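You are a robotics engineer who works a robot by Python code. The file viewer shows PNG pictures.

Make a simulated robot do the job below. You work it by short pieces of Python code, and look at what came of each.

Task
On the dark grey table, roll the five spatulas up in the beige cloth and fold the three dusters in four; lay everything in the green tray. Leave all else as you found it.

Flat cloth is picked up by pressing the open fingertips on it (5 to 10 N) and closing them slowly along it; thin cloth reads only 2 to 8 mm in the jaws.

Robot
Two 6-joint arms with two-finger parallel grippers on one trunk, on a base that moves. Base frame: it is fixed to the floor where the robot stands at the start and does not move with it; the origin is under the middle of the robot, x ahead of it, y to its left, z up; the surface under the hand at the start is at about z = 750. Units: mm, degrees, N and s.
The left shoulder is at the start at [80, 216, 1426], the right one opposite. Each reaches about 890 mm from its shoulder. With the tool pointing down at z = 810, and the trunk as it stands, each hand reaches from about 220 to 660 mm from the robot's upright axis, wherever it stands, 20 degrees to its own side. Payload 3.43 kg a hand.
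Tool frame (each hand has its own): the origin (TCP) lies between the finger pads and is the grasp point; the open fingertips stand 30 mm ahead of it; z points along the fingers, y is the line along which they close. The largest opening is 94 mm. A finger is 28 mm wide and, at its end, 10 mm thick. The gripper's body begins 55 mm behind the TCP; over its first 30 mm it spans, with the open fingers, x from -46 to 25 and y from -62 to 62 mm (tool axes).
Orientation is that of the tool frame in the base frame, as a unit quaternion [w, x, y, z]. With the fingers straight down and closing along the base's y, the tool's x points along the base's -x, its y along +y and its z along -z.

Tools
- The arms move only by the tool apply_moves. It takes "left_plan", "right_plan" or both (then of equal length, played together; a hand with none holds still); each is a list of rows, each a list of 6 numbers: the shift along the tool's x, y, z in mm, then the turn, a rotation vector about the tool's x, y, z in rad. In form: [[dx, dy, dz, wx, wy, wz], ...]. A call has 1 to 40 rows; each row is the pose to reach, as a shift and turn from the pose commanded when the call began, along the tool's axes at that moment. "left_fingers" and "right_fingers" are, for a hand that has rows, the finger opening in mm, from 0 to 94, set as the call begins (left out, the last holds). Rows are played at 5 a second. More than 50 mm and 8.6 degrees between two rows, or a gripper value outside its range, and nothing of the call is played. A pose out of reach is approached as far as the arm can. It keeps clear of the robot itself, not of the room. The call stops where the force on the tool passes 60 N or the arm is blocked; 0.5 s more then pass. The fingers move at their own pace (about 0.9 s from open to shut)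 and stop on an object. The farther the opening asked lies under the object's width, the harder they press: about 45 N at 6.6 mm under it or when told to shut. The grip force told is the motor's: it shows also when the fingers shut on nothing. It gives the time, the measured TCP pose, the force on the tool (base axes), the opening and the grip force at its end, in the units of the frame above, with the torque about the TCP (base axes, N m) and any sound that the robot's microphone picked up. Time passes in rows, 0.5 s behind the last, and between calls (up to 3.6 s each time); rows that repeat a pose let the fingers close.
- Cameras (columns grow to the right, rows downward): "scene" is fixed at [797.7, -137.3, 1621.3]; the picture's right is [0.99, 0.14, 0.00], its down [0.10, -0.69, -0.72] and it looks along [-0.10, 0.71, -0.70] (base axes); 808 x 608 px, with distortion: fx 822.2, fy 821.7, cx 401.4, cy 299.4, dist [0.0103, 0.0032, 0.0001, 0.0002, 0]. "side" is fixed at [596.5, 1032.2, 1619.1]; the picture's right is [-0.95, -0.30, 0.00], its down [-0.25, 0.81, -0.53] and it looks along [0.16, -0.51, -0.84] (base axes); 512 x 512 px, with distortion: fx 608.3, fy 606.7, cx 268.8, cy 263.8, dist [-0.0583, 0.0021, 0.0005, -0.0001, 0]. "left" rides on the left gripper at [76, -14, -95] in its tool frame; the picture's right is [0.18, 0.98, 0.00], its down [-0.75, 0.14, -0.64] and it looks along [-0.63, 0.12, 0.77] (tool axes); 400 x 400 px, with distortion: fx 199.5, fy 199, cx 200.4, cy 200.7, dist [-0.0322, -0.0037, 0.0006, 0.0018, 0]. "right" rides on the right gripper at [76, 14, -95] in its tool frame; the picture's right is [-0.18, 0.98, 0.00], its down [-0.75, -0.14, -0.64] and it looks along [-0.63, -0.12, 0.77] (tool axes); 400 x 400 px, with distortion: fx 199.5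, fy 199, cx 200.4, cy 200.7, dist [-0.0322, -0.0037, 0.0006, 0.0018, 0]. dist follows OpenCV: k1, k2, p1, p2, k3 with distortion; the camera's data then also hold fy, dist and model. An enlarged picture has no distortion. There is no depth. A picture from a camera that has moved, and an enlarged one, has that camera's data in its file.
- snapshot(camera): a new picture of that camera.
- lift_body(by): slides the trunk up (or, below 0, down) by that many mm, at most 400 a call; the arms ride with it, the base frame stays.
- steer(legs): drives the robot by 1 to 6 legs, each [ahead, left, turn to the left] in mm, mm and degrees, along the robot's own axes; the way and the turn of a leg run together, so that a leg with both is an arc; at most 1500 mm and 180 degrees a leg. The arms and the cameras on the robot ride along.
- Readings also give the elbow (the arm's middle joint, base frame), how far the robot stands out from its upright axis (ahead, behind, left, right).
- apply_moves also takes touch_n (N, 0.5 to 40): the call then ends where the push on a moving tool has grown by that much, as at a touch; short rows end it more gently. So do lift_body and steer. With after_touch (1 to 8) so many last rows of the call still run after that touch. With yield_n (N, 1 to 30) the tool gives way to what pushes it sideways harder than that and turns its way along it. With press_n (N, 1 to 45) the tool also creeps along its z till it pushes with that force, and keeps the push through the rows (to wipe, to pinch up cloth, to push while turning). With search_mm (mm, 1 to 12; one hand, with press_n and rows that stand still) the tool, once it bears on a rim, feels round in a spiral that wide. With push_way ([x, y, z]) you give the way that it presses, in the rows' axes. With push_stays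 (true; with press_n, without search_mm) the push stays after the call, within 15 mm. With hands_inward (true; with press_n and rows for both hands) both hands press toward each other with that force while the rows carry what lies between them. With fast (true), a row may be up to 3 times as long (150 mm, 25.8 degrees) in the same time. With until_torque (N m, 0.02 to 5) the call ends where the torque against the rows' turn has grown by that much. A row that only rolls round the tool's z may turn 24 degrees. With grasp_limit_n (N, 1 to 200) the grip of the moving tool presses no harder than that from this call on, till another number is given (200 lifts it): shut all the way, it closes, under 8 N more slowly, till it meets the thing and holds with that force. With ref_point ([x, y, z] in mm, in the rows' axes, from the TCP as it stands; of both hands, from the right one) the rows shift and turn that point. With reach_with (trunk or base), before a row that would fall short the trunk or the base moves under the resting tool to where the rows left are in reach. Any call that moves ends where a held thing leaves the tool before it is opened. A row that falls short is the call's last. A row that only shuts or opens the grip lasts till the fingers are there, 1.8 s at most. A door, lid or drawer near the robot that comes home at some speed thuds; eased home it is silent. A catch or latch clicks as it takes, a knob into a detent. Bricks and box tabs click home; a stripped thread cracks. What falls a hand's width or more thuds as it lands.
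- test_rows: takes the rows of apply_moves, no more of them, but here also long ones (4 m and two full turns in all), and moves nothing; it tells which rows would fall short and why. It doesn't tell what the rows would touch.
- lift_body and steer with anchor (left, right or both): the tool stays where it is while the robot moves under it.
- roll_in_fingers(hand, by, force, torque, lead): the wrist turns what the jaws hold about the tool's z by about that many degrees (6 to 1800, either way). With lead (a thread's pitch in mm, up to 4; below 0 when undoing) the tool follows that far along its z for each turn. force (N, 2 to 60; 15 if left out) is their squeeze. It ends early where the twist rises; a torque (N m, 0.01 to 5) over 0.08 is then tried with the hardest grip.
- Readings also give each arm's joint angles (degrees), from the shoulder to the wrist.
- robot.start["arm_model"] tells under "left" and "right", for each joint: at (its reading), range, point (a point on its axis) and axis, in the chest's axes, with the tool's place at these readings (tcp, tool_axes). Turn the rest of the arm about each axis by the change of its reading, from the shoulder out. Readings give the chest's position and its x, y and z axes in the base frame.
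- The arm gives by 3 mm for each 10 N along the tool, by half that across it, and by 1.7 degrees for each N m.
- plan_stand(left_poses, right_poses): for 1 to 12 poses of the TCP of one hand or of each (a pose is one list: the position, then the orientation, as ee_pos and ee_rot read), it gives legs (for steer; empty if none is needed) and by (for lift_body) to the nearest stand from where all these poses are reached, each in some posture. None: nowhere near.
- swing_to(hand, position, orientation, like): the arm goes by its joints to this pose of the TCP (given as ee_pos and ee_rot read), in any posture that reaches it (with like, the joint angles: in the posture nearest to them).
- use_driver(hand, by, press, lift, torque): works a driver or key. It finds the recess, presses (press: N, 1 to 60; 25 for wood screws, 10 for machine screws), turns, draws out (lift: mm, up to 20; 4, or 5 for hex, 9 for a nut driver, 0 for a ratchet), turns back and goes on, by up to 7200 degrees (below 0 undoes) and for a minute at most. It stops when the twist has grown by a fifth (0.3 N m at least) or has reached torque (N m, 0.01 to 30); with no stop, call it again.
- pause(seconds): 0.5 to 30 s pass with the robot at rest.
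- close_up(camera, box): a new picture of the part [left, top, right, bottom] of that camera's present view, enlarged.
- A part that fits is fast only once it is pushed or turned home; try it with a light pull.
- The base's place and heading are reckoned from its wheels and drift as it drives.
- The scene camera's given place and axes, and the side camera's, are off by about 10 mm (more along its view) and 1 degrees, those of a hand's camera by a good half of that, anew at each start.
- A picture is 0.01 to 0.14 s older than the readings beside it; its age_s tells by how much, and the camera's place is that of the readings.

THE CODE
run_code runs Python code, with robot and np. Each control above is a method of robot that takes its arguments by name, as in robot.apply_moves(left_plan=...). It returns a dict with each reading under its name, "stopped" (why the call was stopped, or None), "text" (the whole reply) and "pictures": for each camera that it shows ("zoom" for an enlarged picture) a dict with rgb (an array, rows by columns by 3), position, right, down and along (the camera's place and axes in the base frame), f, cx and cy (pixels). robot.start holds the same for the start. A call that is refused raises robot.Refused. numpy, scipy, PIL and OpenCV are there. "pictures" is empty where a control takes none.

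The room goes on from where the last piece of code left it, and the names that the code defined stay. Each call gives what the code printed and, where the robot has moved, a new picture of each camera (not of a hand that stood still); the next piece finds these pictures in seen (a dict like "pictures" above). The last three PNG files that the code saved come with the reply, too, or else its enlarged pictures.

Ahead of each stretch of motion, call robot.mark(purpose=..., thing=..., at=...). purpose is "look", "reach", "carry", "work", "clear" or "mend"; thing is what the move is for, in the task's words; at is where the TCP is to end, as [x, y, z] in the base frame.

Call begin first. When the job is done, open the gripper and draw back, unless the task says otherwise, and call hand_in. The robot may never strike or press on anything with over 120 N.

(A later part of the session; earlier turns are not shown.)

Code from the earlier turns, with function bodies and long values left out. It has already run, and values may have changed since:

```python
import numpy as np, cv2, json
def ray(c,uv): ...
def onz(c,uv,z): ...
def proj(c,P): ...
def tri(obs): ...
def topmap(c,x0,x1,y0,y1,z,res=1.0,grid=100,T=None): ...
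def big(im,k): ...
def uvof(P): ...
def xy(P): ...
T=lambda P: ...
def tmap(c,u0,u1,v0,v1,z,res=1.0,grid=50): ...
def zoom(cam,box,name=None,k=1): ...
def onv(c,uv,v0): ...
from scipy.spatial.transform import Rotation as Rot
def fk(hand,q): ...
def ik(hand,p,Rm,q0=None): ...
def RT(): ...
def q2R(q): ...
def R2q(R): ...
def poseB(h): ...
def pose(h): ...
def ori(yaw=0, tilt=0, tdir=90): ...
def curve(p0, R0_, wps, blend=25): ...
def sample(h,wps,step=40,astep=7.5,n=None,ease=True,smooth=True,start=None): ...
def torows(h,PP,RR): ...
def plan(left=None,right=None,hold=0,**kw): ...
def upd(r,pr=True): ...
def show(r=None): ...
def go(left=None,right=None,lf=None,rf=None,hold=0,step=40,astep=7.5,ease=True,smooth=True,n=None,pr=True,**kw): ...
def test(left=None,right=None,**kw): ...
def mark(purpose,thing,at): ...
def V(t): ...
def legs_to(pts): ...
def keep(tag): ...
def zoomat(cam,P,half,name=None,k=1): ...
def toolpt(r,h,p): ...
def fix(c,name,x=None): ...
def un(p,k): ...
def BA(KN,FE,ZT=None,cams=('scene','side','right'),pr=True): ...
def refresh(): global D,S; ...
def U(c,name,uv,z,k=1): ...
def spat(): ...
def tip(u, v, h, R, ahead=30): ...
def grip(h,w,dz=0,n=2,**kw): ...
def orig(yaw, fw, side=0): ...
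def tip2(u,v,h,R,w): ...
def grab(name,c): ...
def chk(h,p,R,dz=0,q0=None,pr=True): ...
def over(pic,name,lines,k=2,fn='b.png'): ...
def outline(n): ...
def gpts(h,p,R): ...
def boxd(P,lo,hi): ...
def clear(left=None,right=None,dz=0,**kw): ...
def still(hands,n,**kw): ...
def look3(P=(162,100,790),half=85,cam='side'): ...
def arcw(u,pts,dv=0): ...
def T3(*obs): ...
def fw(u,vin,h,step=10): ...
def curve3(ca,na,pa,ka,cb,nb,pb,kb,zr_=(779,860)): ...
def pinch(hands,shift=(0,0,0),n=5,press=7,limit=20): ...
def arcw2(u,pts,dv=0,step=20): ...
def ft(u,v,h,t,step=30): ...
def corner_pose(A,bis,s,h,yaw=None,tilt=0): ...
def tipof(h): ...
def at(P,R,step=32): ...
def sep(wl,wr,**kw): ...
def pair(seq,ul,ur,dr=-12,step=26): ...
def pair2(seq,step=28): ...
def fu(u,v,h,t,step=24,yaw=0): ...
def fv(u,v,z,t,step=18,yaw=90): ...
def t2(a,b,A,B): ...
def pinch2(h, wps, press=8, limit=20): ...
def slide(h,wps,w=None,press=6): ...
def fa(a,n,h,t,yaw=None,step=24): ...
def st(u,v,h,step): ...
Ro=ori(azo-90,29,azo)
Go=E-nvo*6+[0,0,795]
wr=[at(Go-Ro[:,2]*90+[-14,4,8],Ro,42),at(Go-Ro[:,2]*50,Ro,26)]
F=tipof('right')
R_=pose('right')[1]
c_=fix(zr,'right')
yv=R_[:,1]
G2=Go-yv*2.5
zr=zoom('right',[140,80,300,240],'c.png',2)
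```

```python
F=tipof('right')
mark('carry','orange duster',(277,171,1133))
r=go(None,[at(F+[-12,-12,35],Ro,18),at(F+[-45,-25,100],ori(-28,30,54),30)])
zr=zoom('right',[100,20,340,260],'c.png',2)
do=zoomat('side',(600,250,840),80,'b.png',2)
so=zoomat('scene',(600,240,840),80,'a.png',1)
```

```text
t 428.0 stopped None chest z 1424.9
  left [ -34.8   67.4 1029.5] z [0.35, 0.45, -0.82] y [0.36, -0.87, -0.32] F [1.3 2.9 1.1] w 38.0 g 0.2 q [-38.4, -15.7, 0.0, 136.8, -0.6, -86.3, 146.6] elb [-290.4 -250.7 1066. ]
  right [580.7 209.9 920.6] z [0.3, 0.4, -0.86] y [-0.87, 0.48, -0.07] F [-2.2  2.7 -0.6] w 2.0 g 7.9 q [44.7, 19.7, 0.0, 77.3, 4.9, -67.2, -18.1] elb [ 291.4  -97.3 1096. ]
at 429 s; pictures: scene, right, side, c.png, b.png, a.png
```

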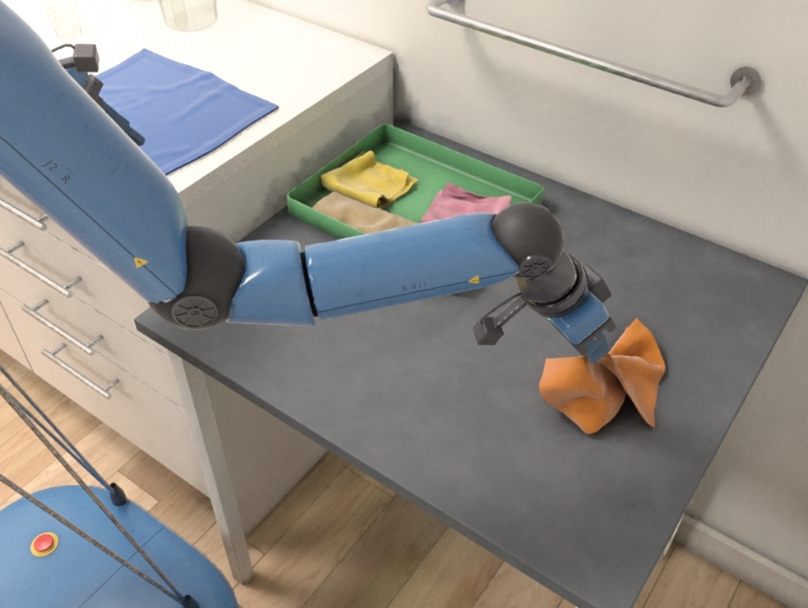

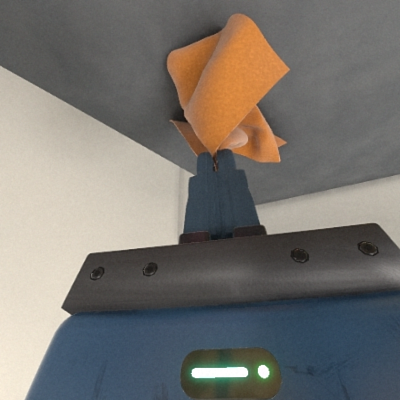

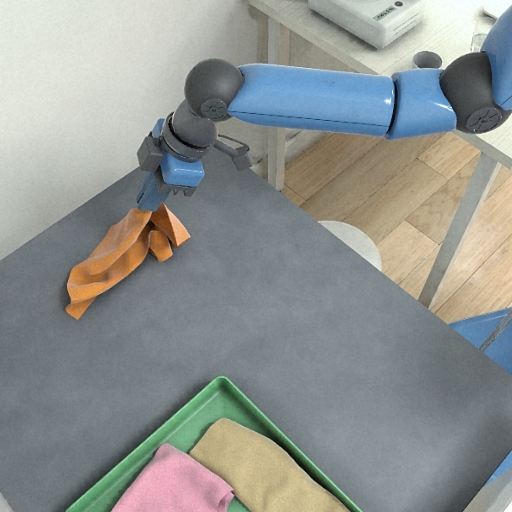

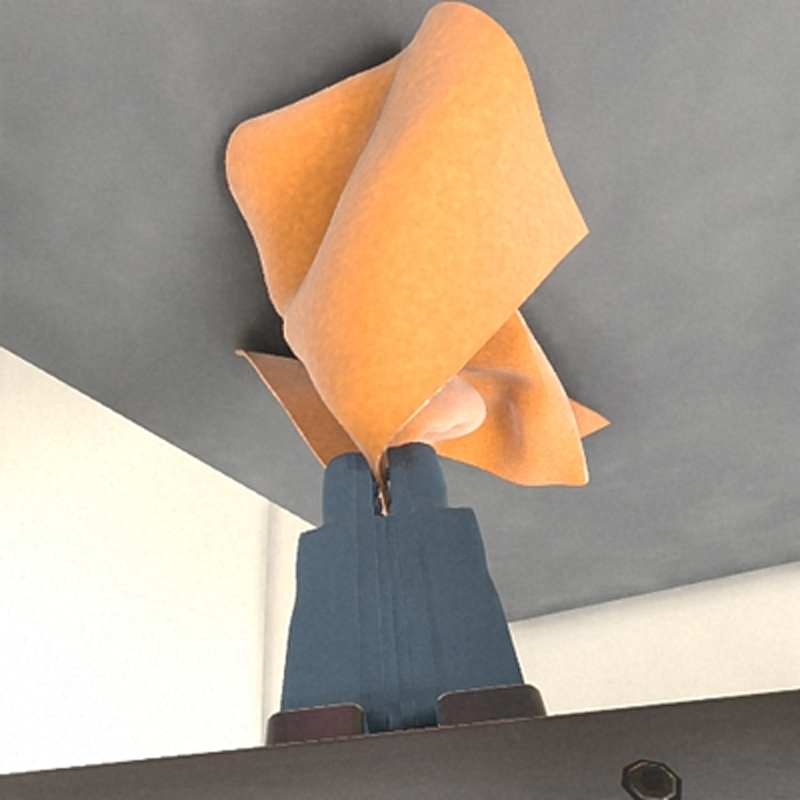

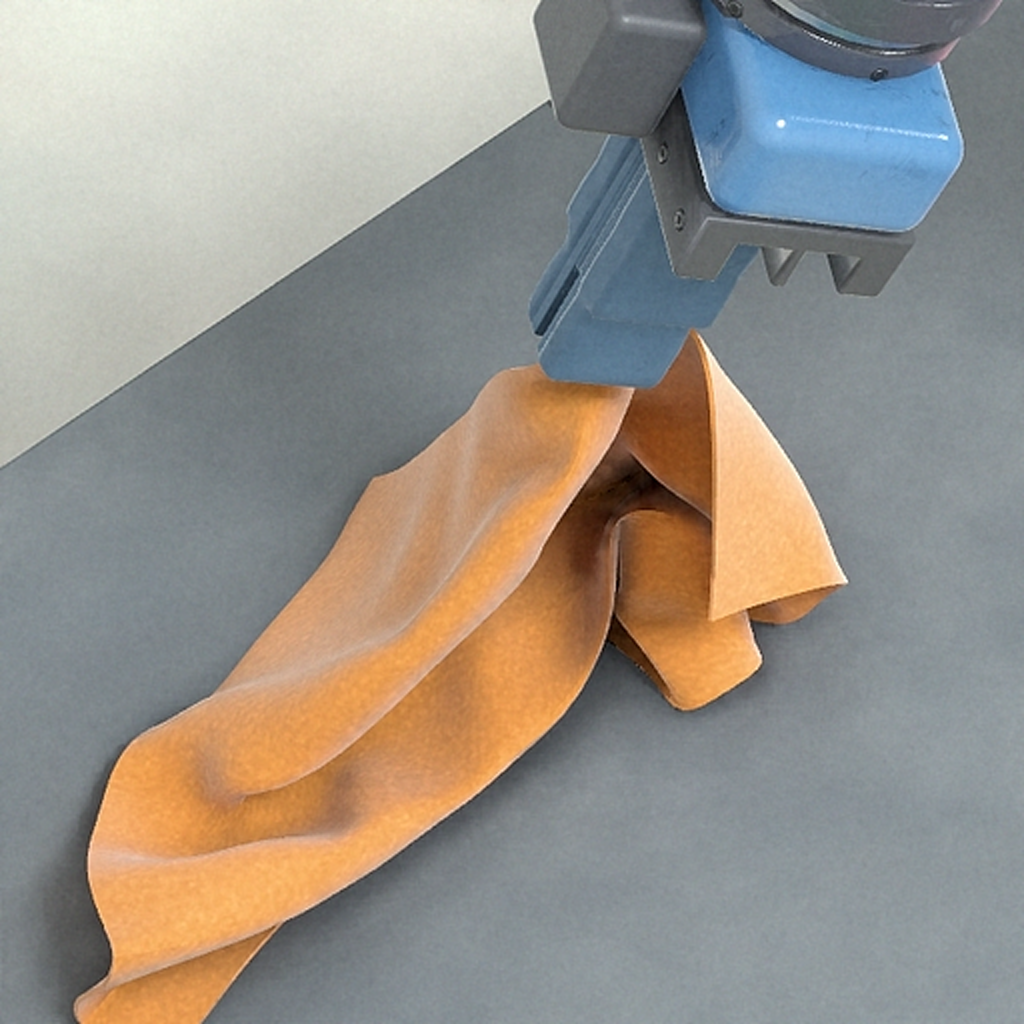

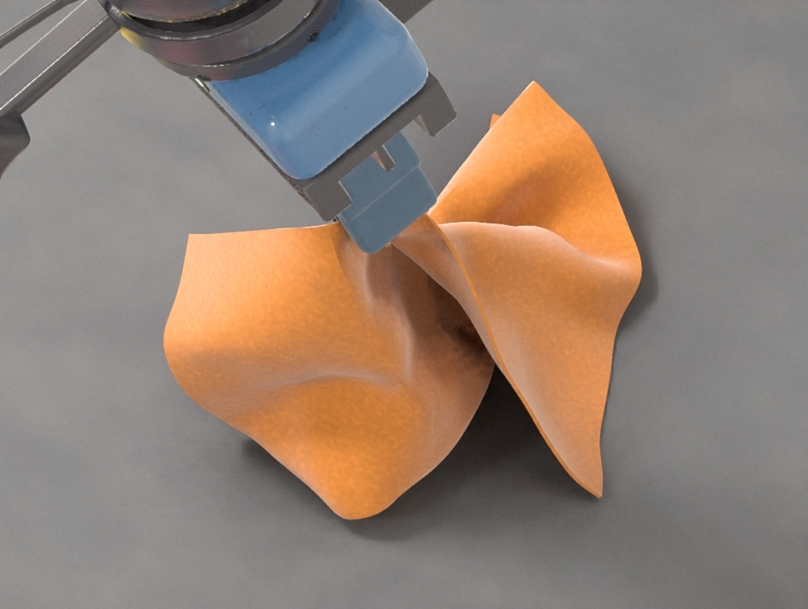

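```python
wr=[at((540,225,1000),ori(-28,32,60),36),at((440,215,1080),ori(-28,35,72),36),at((300,205,1100),ori(-28,37,88),34)]
c_=clear(None,wr)
t_=robot.test_rows(**plan(None,wr))['text'];print(t_[:400])
if 'every row' in t_:
    mark('carry','orange duster',wr[-1][0])
    r=go(None,wr)
```

```text
{'right ik': 0, 'right j6': -105, 'right j7': 18, 'right table': 181, 'arms': 198}
every row is in reach
t 431.5 stopped None chest z 1424.9
  left [ -34.8   67.4 1029.6] z [0.35, 0.45, -0.82] y [0.36, -0.87, -0.32] F [1.2 2.8 1.1] w 38.0 g 0.0 q [-38.4, -15.7, 0.0, 136.8, -0.6, -86.3, 146.6] elb [-290.4 -250.7 1066. ]
  right [ 300.   187.3 1125. ] z [0.02, 0.6, -0.8] y [-0.88, 0.38, 0.27] F [-1.8  1.6  0.6] w 2.0 g 8.0 q [22.4, 4.6, 0.0, 136.2, 13.1, -105.5, 12.6] elb [ 205.9 -147.2 1067. ]
at 432 s; pictures: scene, right, side
```

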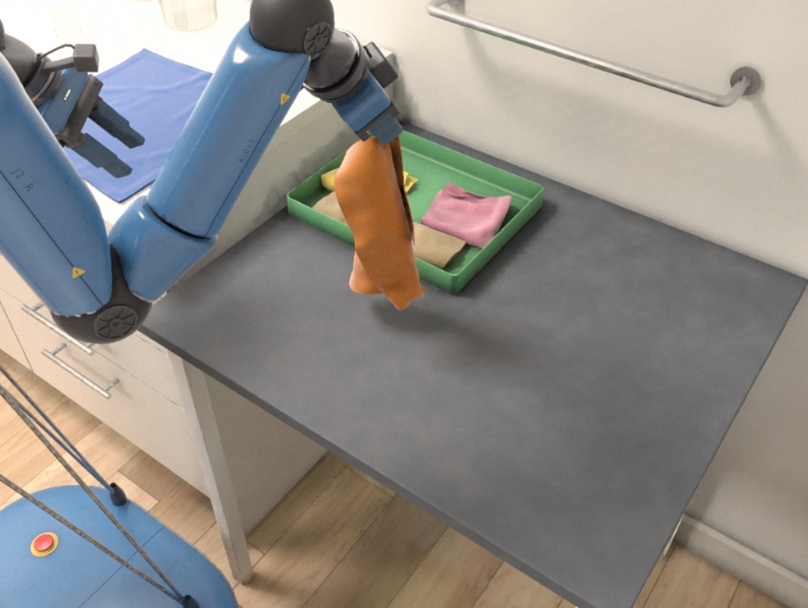

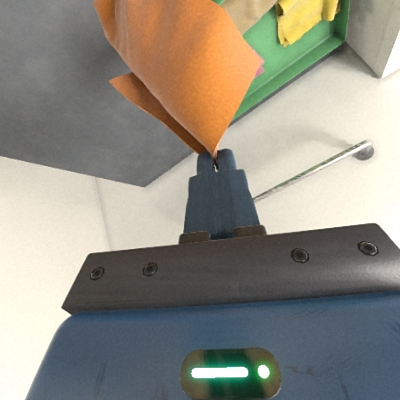

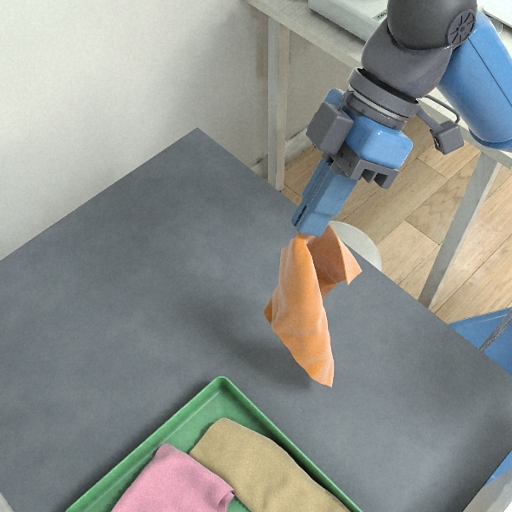

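```python
zs=zoomat('scene',(295,205,985),115,'a.png',1)
zd=zoomat('side',(295,205,1010),90,'b.png',2)
zr=zoom('right',[110,0,330,220],'c.png',2)
```

```text
at 435 s; pictures: a.png, b.png, c.png
```

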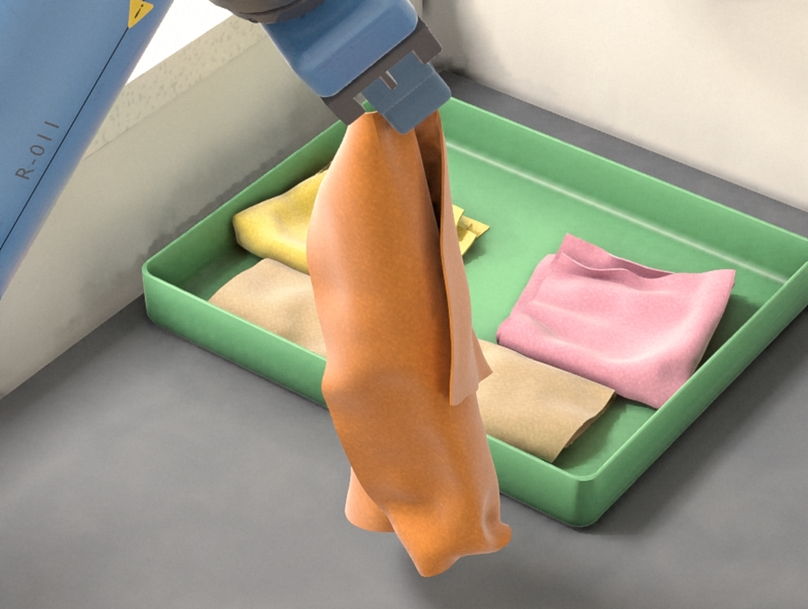

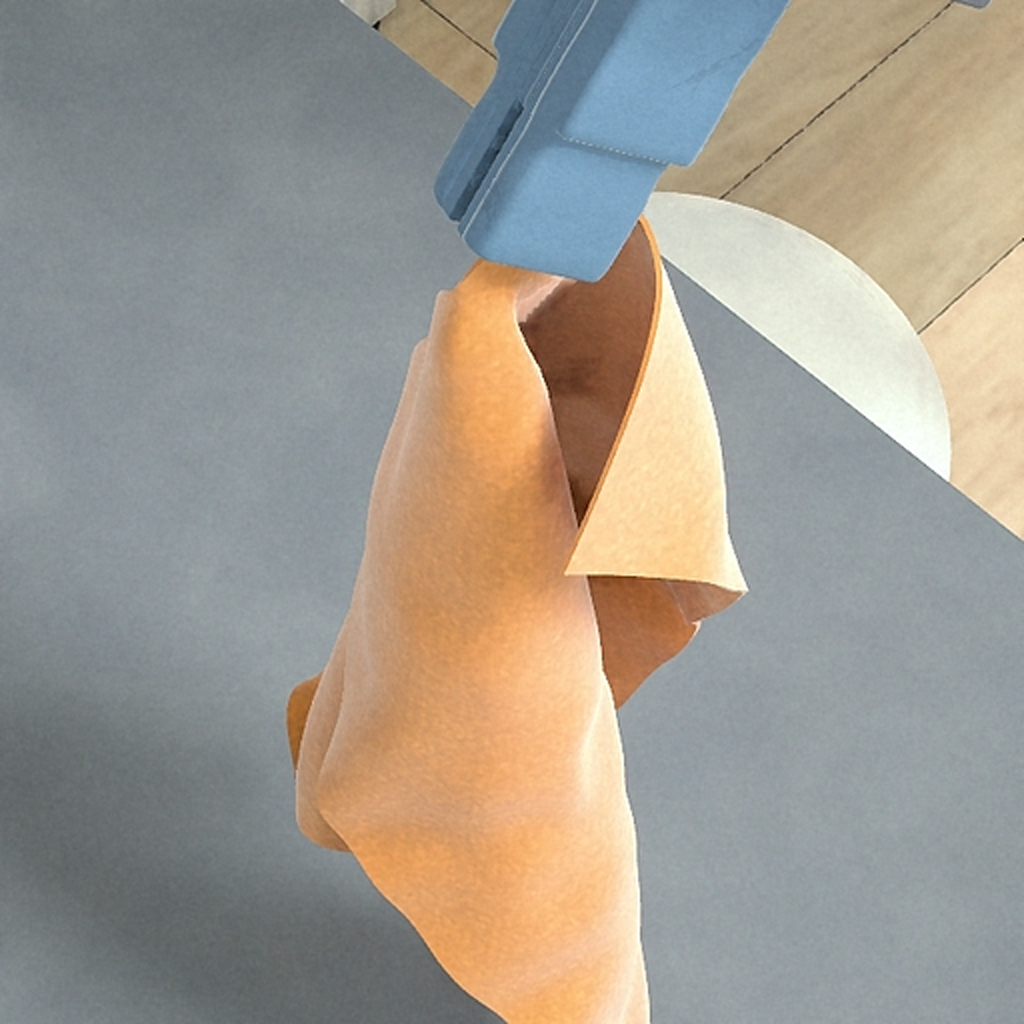

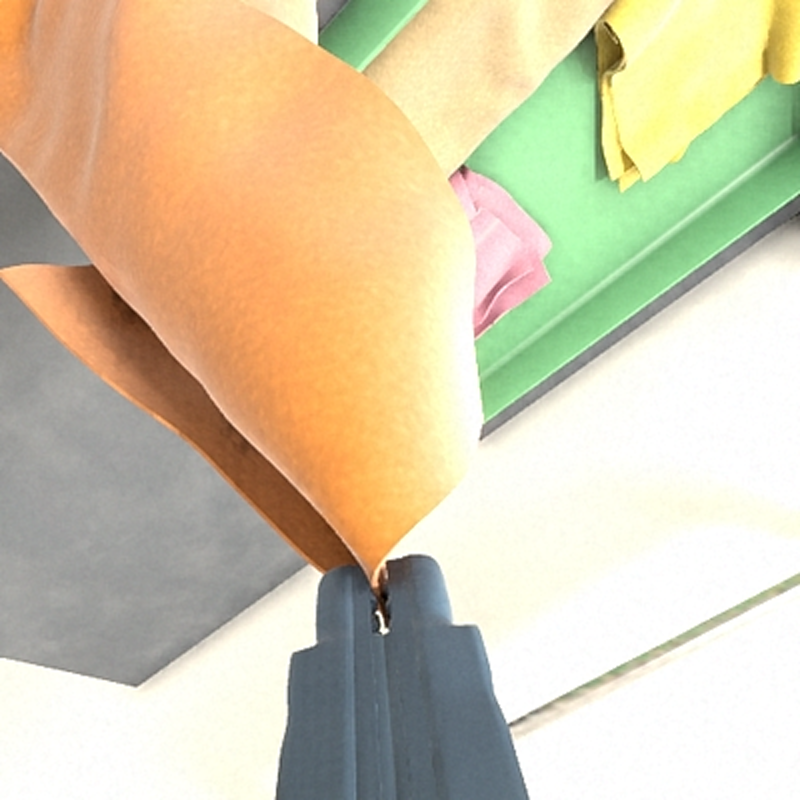

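```python
zr2=zoom('right',[80,40,240,200],'a.png',2)
print('O1',T3((zd,'side',(567,573),2),(zr,'right',(483,425),2)))
print('O3',T3((zs,'scene',(452,405),1),(zr,'right',(0,268),2)))
print('O1 top');curve3(zd,'side',[(567,573),(600,480),(635,385),(658,290),(645,220)],2,zr,'right',[(483,425),(478,455),(455,490),(420,520),(390,550),(378,585)],2,zr_=(1000,1130))
print('O1 low');curve3(zd,'side',[(567,573),(620,575),(680,578),(720,583),(746,591)],2,zr,'right',[(483,425),(478,370),(474,300),(472,230),(450,180),(420,135),(385,90),(320,45)],2,zr_=(980,1130))
print('O3 up');curve3(zs,'scene',[(452,405),(451,340),(443,270),(441,200),(440,130)],1,zr,'right',[(0,268),(60,335),(130,400),(180,435),(250,505),(320,572)],2,zr_=(900,1130))
print('O3 low');curve3(zs,'scene',[(452,405),(465,400),(478,385),(492,372)],1,zr,'right',[(0,268),(40,265),(90,265),(150,270),(200,280)],2,zr_=(900,1130))
```

```text
O1 (array([ 264.3,  229.5, 1057.4]), [3.2, 3.2])
O3 (array([346. , 172.7, 972.7]), [1.1, 1.1])
O1 top
(567, 573) [ 261.3  229.1 1056.8] 15.2
(600, 480) [ 266.4  215.8 1068. ] 0.9
(635, 385) [ 270.6  203.4 1081.8] 0.3
(658, 290) [ 277.2  191.3 1092.8] 0.2
(645, 220) [ 286.8  184.9 1098.5] 0.1
O1 low
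(567, 573) [ 263.4  226.2 1050.5] 0.1
(620, 575) [ 258.2  216.8 1044.8] 0.3
(680, 578) [ 251.9  206.3 1038.5] 0.2
(720, 583) [ 249.7  195.5 1026. ] 0.1
(746, 591) [ 249.1  186.6 1012.8] 8.1
O3 up
(452, 405) [345.6 172.  972. ] 5.4
(451, 340) [ 338.7  180.7 1001. ] 0.3
(443, 270) [ 327.8  189.5 1030. ] 0.2
(441, 200) [ 318.5  200.8 1057.5] 0.2
(440, 130) [ 310.   211.7 1084.8] 14.7
O3 low
(452, 405) [345.6 172.  972. ] 5.4
(465, 400) [342.2 187.2 962.8] 0.1
(478, 385) [332.1 212.6 949.5] 0.1
(492, 372) [325.3 234.4 939.5] 0.1
at 437 s; pictures: a.png
```

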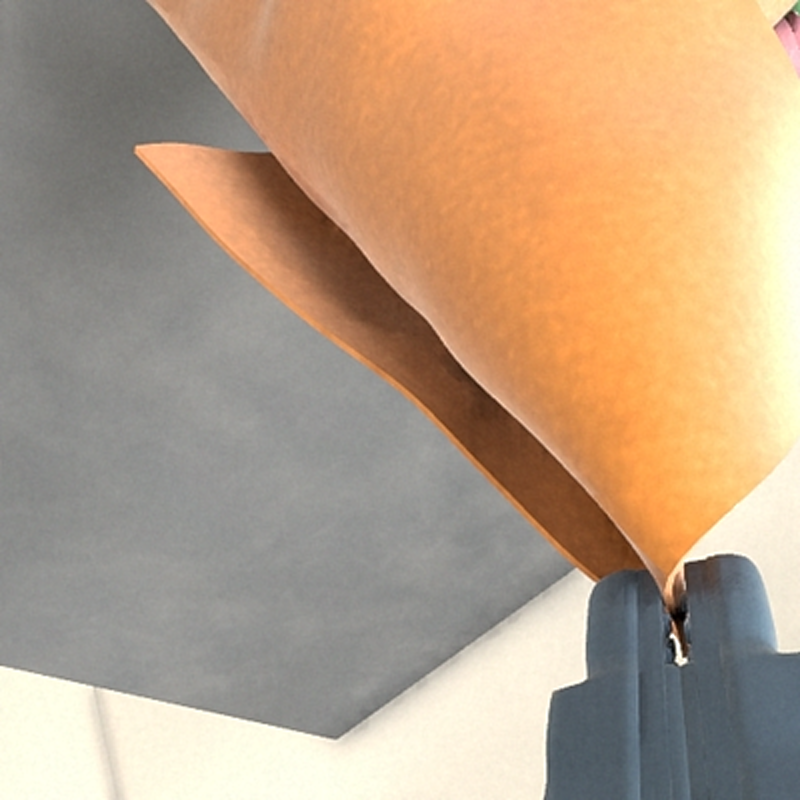

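```python
wr=[at((305,200,1095),ori(-128,34,62),30)]
wl=[at((60,120,1005),ori(102,48,25),36),at((165,148,985),ori(98,58,8),30)]
c_=clear(wl,wr)
t_=robot.test_rows(**plan(wl,wr))['text'];print(t_[:400])
if 'every row' in t_ and c_['arms']>40 and c_.get('left counter',99)>20:
    mark('reach','orange duster',wl[-1][0])
    r=go(wl,wr,lf=30)
```

```text
{'left ik': 0, 'left j6': -85, 'left j7': 146, 'left table': 213, 'right ik': 0, 'right j6': -108, 'right j7': 110, 'right table': 261, 'arms': 101}
every row is in reach
t 440.5 stopped None chest z 1424.9
  left [ 139.3  144.5 1001.4] z [0.84, 0.12, -0.53] y [0.14, -0.99, -0.01] F [2.  0.8 0.3] w 30.0 g 0.1 q [-33.5, 5.5, 0.0, 98.7, 43.8, -64.8, 127.4] elb [-210.6 -143.3 1068. ]
  right [ 298.4  185.2 1120. ] z [0.26, 0.5, -0.83] y [0.53, 0.64, 0.55] F [-1.7  2.3  0.6] w 2.0 g 7.5 q [11.7, 4.9, 0.0, 135.9, -9.1, -107.1, 110.0] elb [ 194.5 -141.  1067. ]
at 441 s; pictures: scene, right, left, side
```

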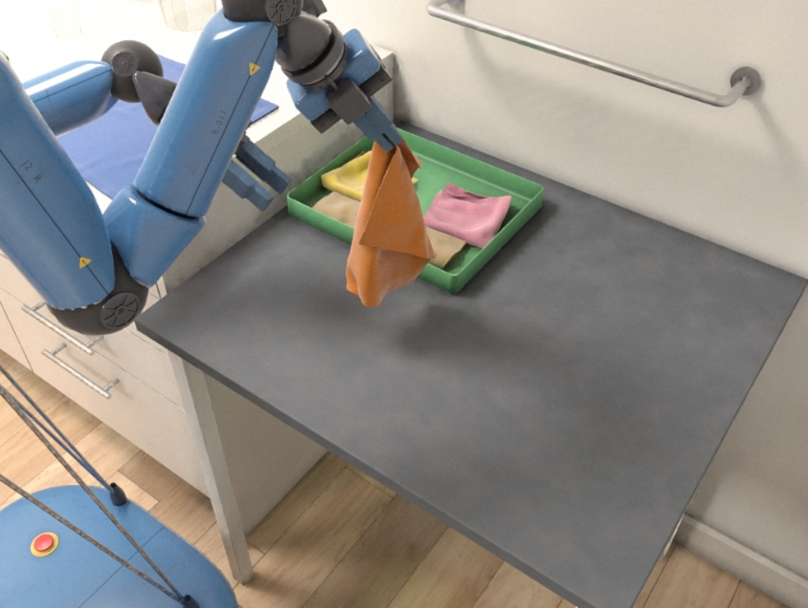

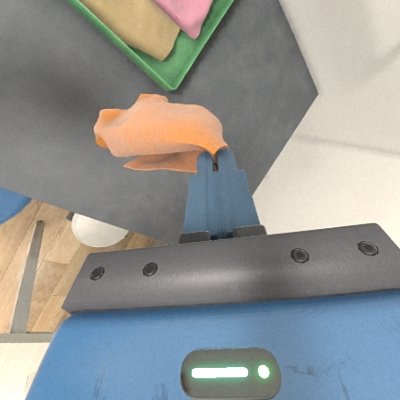

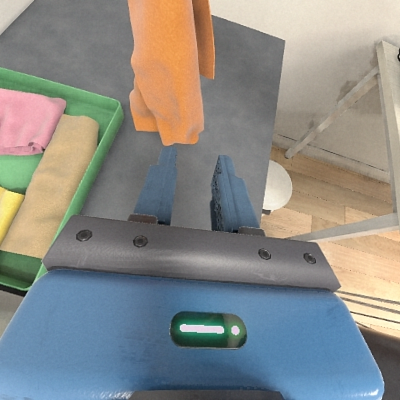

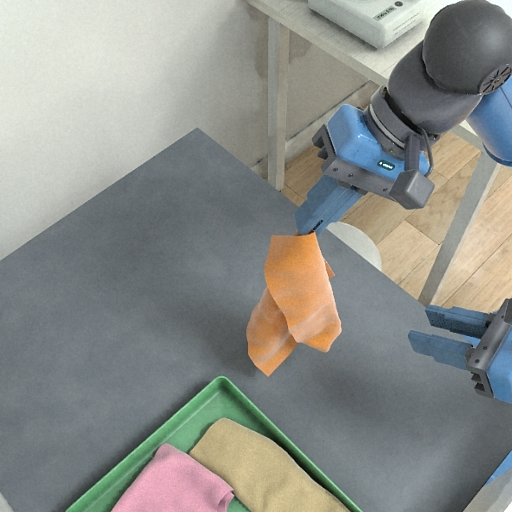

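```python
zs=zoomat('scene',(280,185,985),100,'a.png',1)
zd=zoomat('side',(280,190,1000),85,'b.png',2)
zl=zoom('left',[110,0,310,200],'c.png',2)
```

```text
at 443 s; pictures: a.png, b.png, c.png
```

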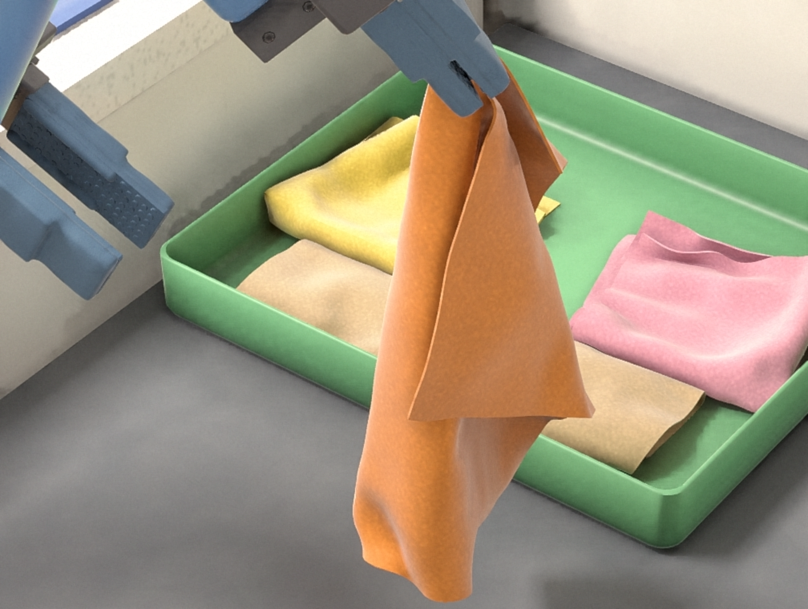

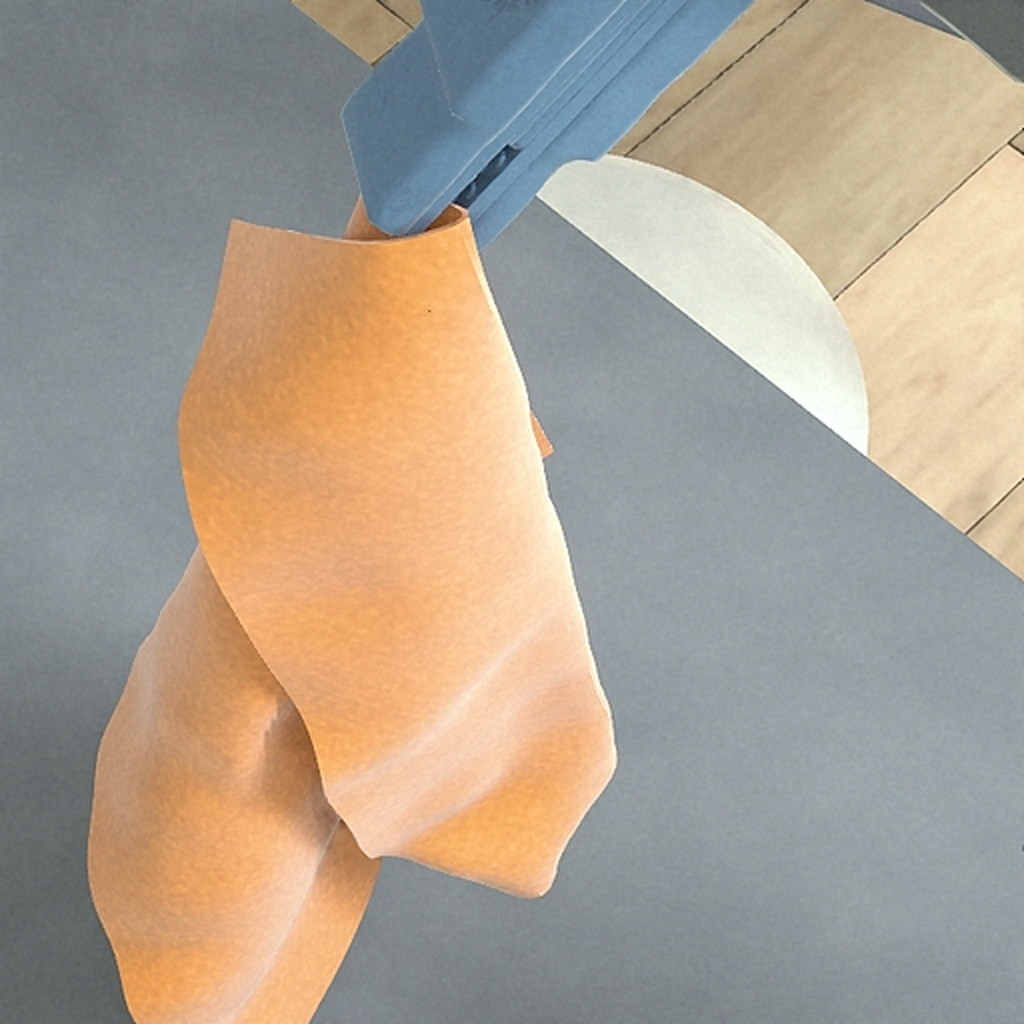

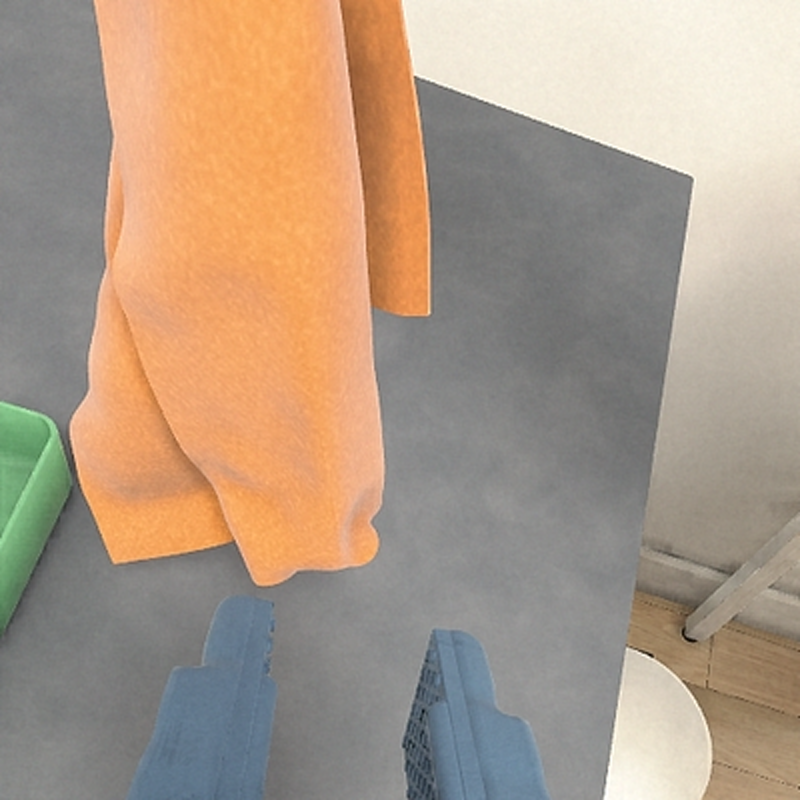

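```python
zr=zoom('right',[80,70,240,230],'a.png',2)
print('O3',T3((zs,'scene',(409,418),1),(zl,'left',(430,315),2),(zd,'side',(553,452),2)))
print('O3 low');curve3(zs,'scene',[(409,418),(450,417),(500,416),(550,416),(592,416)],1,zl,'left',[(430,315),(400,316),(385,312),(371,305),(340,295)],2,zr_=(900,1130))
print('O3 up');curve3(zs,'scene',[(409,418),(425,370),(440,310),(455,230)],1,zl,'left',[(430,315),(431,250),(427,170),(415,80),(402,0)],2,zr_=(900,1130))
print('O1',T3((zs,'scene',(566,160),1),(zd,'side',(232,220),2)))
```

```text
O3 (array([302.3, 152.6, 958.4]), [3.2, 1.6, 3.4])
O3 low
(409, 418) [303.8 155.7 957. ] 0.2
(450, 417) [311.7 172.8 949.5] 0.1
(500, 416) [324.5 190.  944.5] 16.1
(550, 416) [339.1 205.2 941.2] 40.8
(592, 416) [351.1 218.5 938. ] 60.7
O3 up
(409, 418) [306.5 152.3 960.8] 0.2
(425, 370) [309.9 159.2 982.8] 0.3
(440, 310) [ 310.7  168.7 1007.2] 0.1
(455, 230) [ 303.3  189.1 1030.5] 43.3
O1 (array([ 336.9,  212.4, 1063.9]), [1.9, 1.9])
at 443 s; pictures: a.png
```

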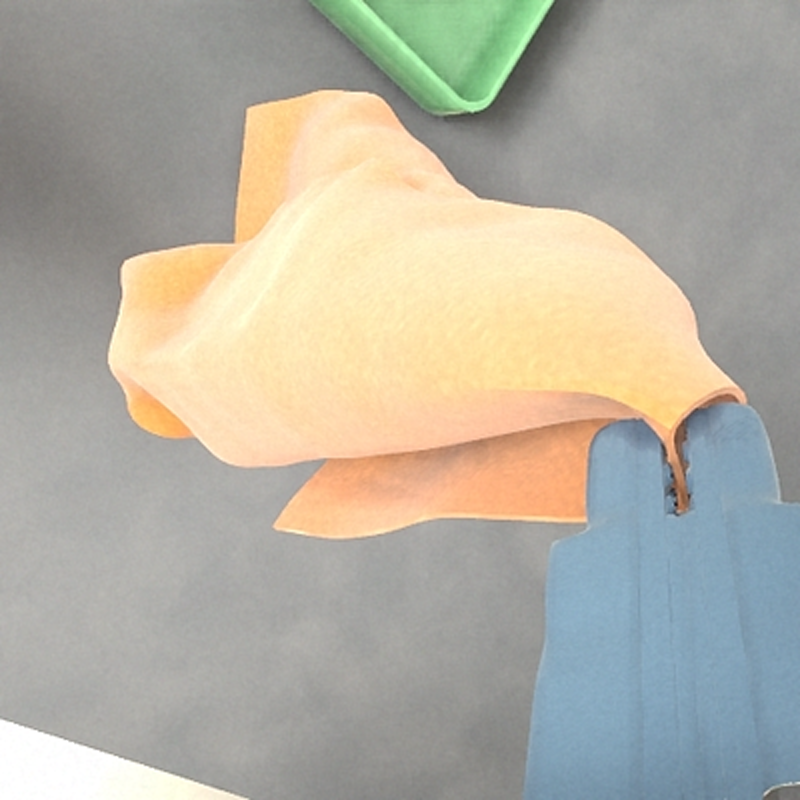

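```python
wr=[at((385,225,1097),ori(-152,34,28),30)]
az=26;Rg=ori(az+90,58,az)
wl=[at((275,150,968),ori(az+90,58,az),30)]
c_=clear(wl,wr)
t_=robot.test_rows(**plan(wl,wr))['text'];print(t_[:400])
wl_=wl+[at((375,198,962),Rg,30)]
clear(wl_,wr);print(robot.test_rows(**plan(wl_,wr))['text'][:300])
chk('left',*wl_[-1][:2]);chk('right',*wr[-1][:2]);
```

```text
{'left ik': 0, 'left j6': -61, 'left j7': 163, 'left table': 196, 'right ik': 0, 'right j6': -110, 'right j7': 123, 'right table': 256, 'arms': 51}
every row is in reach
{'left ik': 0, 'left j6': -61, 'left j7': 165, 'left table': 190, 'right ik': 0, 'right j6': -110, 'right j7': 123, 'right table': 256, 'arms': 3}
every row is in reach
left err 0.0 q [-54.  33.   0.  53.  16. -30. 162.] elbow [ -62.  -70. 1143.] wrist [ 196.  111. 1086.]
right err 0.0 q [  13.   16.    0.  120.  -27. -110.  123.] elbow [ 212.  -76. 1087.] wrist [ 269.  163. 1292.]
at 443 s; pictures: scene, side
```

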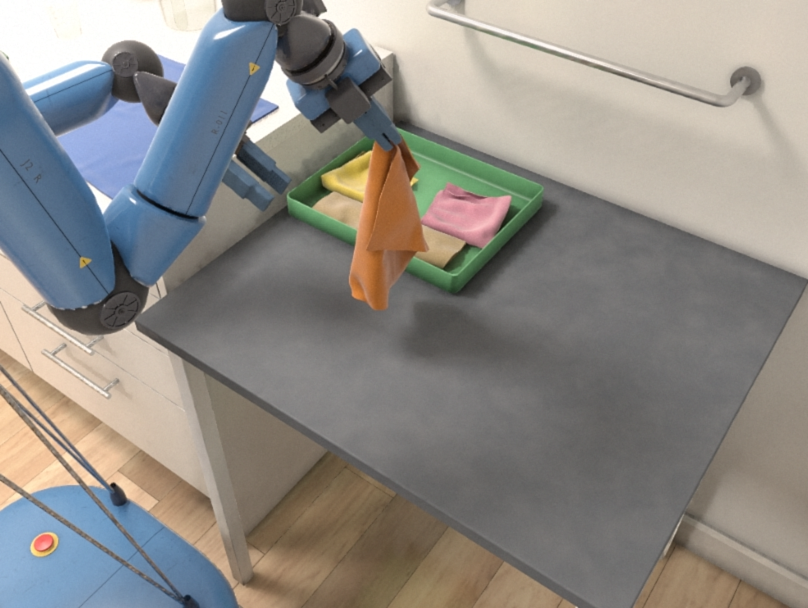

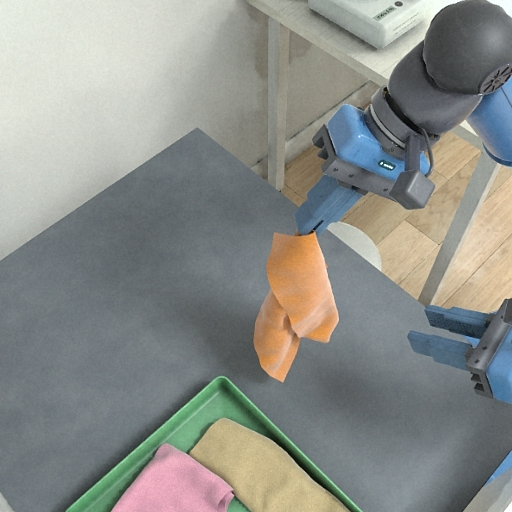

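```python
for i in range(3):
    zs=zoomat('scene',(310,175,965),45,'a%d.png'%i,1)
    zl=zoom('left',[160,20,260,120])
    print(zs.get('age_s'))
for ln,az in [(72,26),(76,30),(72,34)]:
    wl_=[at((275,150,966),ori(az+90,ln,az),30),at((375,198,958),ori(az+90,ln,az),30)]
    clear(wl_,wr);chk('left',*wl_[-1][:2])
```

```text
0.026
0.026
0.026
{'left ik': 0, 'left j6': -59, 'left j7': 147, 'left table': 159, 'right ik': 0, 'right j6': -110, 'right j7': 123, 'right table': 256, 'arms': 32}
left err 0.0 q [-54.  31.   0.  47.  56. -11. 121.] elbow [ -72.  -75. 1134.] wrist [ 174.  100. 1031.]
{'left ik': 0, 'left j6': -58, 'left j7': 156, 'left table': 152, 'right ik': 0, 'right j6': -110, 'right j7': 123, 'right table': 256, 'arms': 43}
left err 0.0 q [-56.  31.   0.  44. 107.  -4.  72.] elbow [ -69.  -81. 1134.] wrist [ 177.   84. 1015.]
{'left ik': np.float64(9.6), 'left j6': -59, 'left j7': 172, 'left table': 159, 'right ik': 0, 'right j6': -110, 'right j7': 123, 'right table': 256, 'arms': 34}
left err 6.7 q [-56.  31.   0.  47.   8.  -5. 172.] elbow [ -69.  -84. 1133.] wrist [ 185.   80. 1029.]
at 443 s; pictures: a0.png, a1.png, a2.png
```

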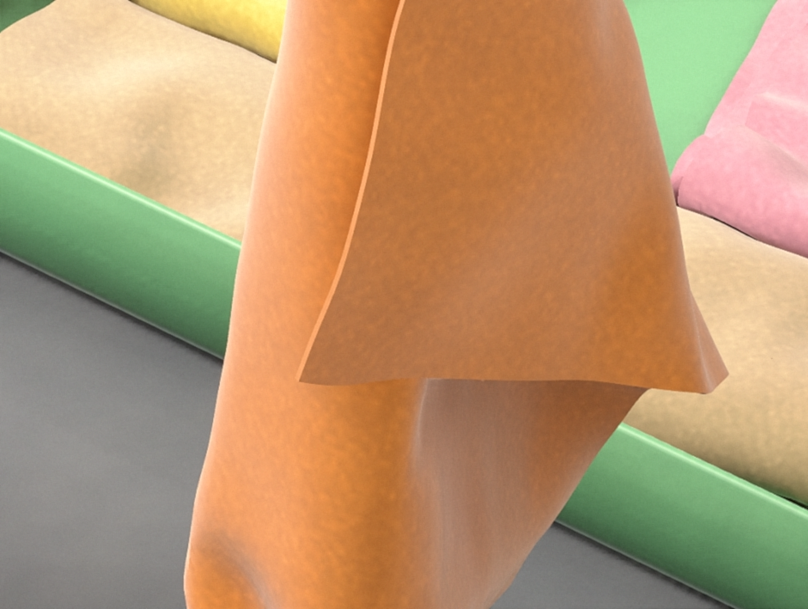

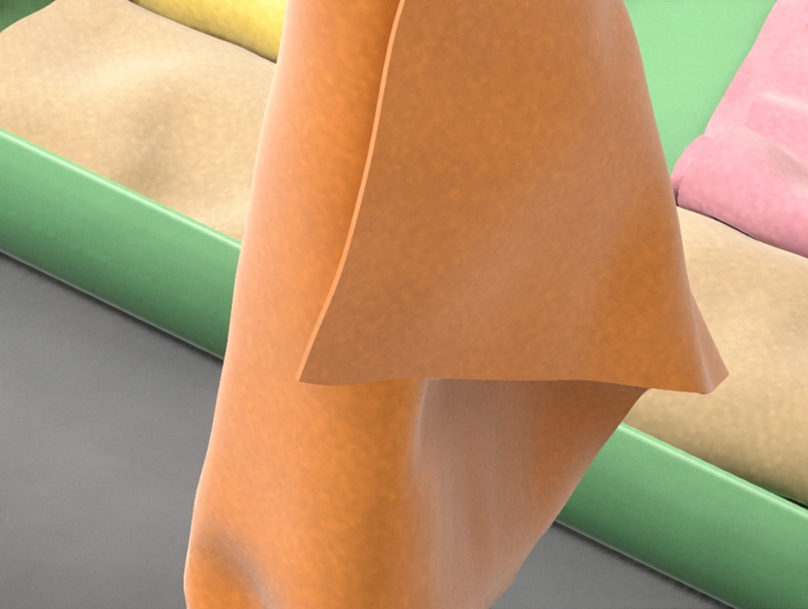

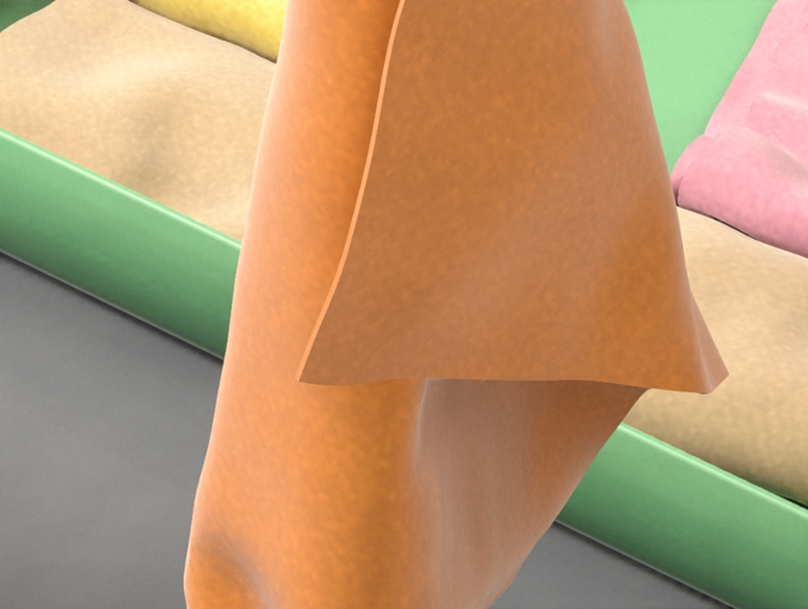

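```python
import io,contextlib
out=[]
for (U_,V_) in [(320,230),(345,225),(345,260),(370,260)]:
  for yaw,td in [(-160,45),(-165,35),(-175,45)]:
    for ln in (60,68):
        d=0.3*(yaw+128)+0.7*(td-62);fa=60+d;az=fa-12
        off=Rot.from_euler('z',d,degrees=True).apply([0,-46,-137.])
        wr_=[at((U_,V_,1097),ori(yaw,34,td),60)]
        O_=np.array([U_,V_,1097])+off;dv=np.array([np.cos(np.radians(az)),np.sin(np.radians(az)),0])
        wl_=[at(O_+dv*17,ori(az+90,ln,az),60)]
        with contextlib.redirect_stdout(io.StringIO()):
            c_=clear(wl_,wr_);ql=chk('left',*wl_[-1][:2]);qr=chk('right',*wr_[-1][:2])
        print(U_,V_,yaw,td,ln,'az',round(az),'arms',c_['arms'],'L',round(ql[1],1),ql[0][4:].round(),'R',round(qr[1],1),qr[0][3:].round())
```

```text
320 230 -160 45 60 az 26 arms 7 L 0.0 [ 19. -34. 158.] R 0.0 [ 127.  -21. -109.  140.]
320 230 -160 45 68 az 26 arms 21 L 0.0 [ 31. -23. 147.] R 0.0 [ 127.  -21. -109.  140.]
320 230 -165 35 60 az 18 arms 6 L 0.0 [ 35. -39. 139.] R 0.0 [ 124.  -27. -112.  144.]
320 230 -165 35 68 az 18 arms 21 L 0.0 [ 50. -30. 124.] R 0.0 [ 124.  -27. -112.  144.]
320 230 -175 45 60 az 22 arms 11 L 0.0 [ 28. -36. 148.] R 0.0 [ 127.  -21. -109.  155.]
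320 230 -175 45 68 az 22 arms 25 L 0.0 [ 42. -26. 133.] R 0.0 [ 127.  -21. -109.  155.]
345 225 -160 45 60 az 26 arms 7 L 0.0 [ 16. -31. 161.] R 0.0 [ 127.  -19. -108.  137.]
345 225 -160 45 68 az 26 arms 21 L 0.0 [ 28. -20. 150.] R 0.0 [ 127.  -19. -108.  137.]
345 225 -165 35 60 az 18 arms 6 L 0.0 [ 33. -36. 140.] R 0.0 [ 124.  -25. -111.  141.]
345 225 -165 35 68 az 18 arms 21 L 0.0 [ 50. -27. 124.] R 0.0 [ 124.  -25. -111.  141.]
345 225 -175 45 60 az 22 arms 11 L 0.0 [ 26. -33. 150.] R 0.0 [ 127.  -19. -108.  152.]
345 225 -175 45 68 az 22 arms 25 L 0.0 [ 41. -24. 135.] R 0.0 [ 127.  -19. -108.  152.]
345 260 -160 45 60 az 26 arms 7 L 0.0 [ 23. -29. 153.] R 0.0 [ 120.  -19. -106.  139.]
345 260 -160 45 68 az 26 arms 21 L 0.0 [ 40. -19. 137.] R 0.0 [ 120.  -19. -106.  139.]
345 260 -165 35 60 az 18 arms 6 L 0.0 [ 39. -35. 133.] R 0.0 [ 117.  -25. -109.  143.]
345 260 -165 35 68 az 18 arms 21 L 0.0 [ 58. -28. 115.] R 0.0 [ 117.  -25. -109.  143.]
345 260 -175 45 60 az 22 arms 11 L 0.0 [ 32. -32. 142.] R 0.0 [ 120.  -19. -106.  154.]
345 260 -175 45 68 az 22 arms 25 L 0.0 [ 51. -24. 124.] R 0.0 [ 120.  -19. -106.  154.]
370 260 -160 45 60 az 26 arms 7 L 0.0 [ 23. -26. 154.] R 0.0 [ 119.  -17. -105.  136.]
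370 260 -160 45 68 az 26 arms 21 L 0.0 [ 43. -15. 134.] R 0.0 [ 119.  -17. -105.  136.]
370 260 -165 35 60 az 18 arms 6 L 0.0 [ 41. -31. 131.] R 0.0 [ 117.  -24. -107.  140.]
370 260 -165 35 68 az 18 arms 21 L 0.0 [ 64. -24. 109.] R 0.0 [ 117.  -24. -107.  140.]
370 260 -175 45 60 az 22 arms 11 L 0.0 [ 33. -28. 141.] R 0.0 [ 119.  -17. -105.  151.]
370 260 -175 45 68 az 22 arms 25 L 0.0 [ 56. -20. 119.] R 0.0 [ 119.  -17. -105.  151.]
at 443 s; pictures: none, as the robot has not moved
```

```python
wr=[at((322,235,1097),ori(-175,34,45),12)]
az=22;Rg=ori(az+90,69,az)
wl=[at((215,160,966),Rg,20)]
c_=clear(wl,wr)
t_=robot.test_rows(**plan(wl,wr,astep=5))['text'];print(t_[:400])
if 'every row' in t_ and c_['arms']>25 and c_.get('left counter',99)>20:
    mark('reach','orange duster',(290,185,970))
    r=go(wl,wr,astep=5,lf=26)
```

```text
{'left ik': 0, 'left j6': -63, 'left j7': 133, 'left table': 173, 'right ik': 0, 'right j6': -109, 'right j7': 155, 'right table': 255, 'arms': 93}
every row is in reach
t 446.0 stopped None chest z 1424.9
  left [189.7 149.4 976.1] z [0.87, 0.34, -0.36] y [0.37, -0.93, 0.01] F [1.1 1.5 2. ] w 25.7 g 0.1 q [-42.5, 4.5, 0.0, 89.3, 43.4, -35.0, 132.9] elb [-206.5 -154.7 1067. ]
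  right [ 310.1  223.2 1121.7] z [0.4, 0.39, -0.83] y [0.9, -0.01, 0.43] F [-1.2  1.8 -0.1] w 2.0 g 7.8 q [7.3, 12.5, 0.0, 125.9, -20.8, -109.0, 155.1] elb [ 196.   -94.4 1079. ]
at 446 s; pictures: scene, right, left, side
```

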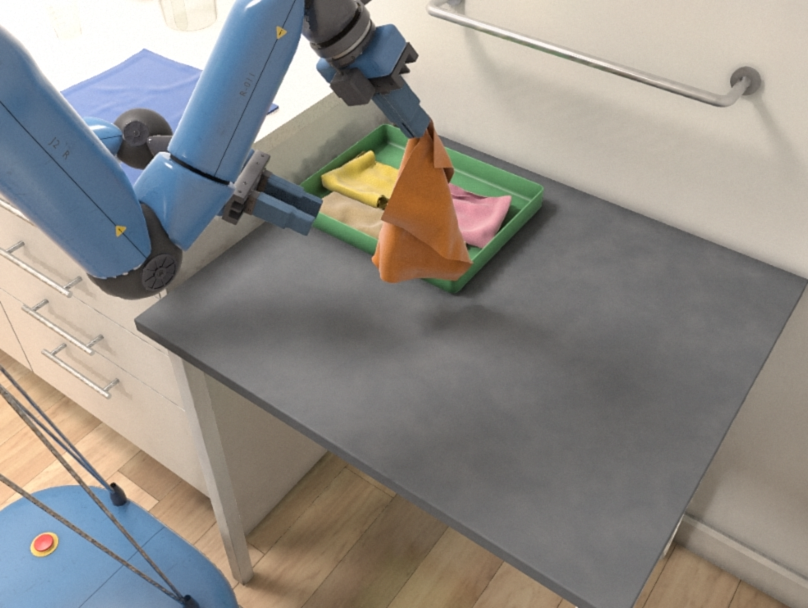

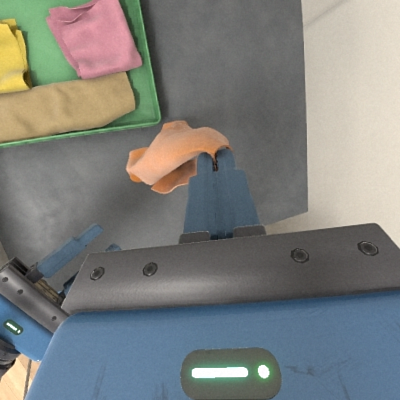

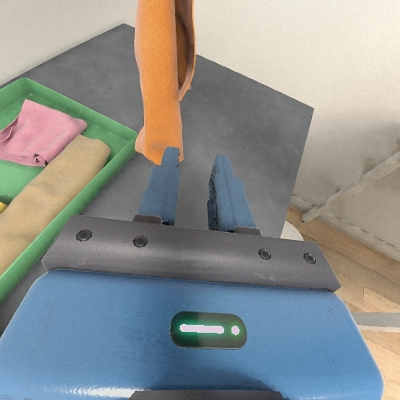

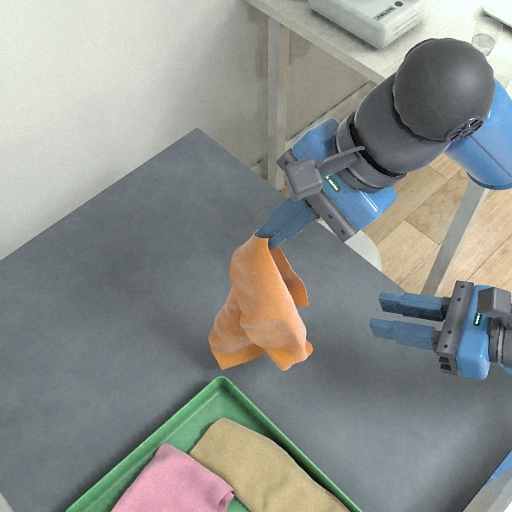

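```python
zs=zoomat('scene',(300,190,975),60,'a.png',1)
zl=zoom('left',[130,30,290,190],'c.png',2)
zr=zoom('right',[80,70,240,230],'b.png',2)
```

```text
at 448 s; pictures: a.png, c.png, b.png
```

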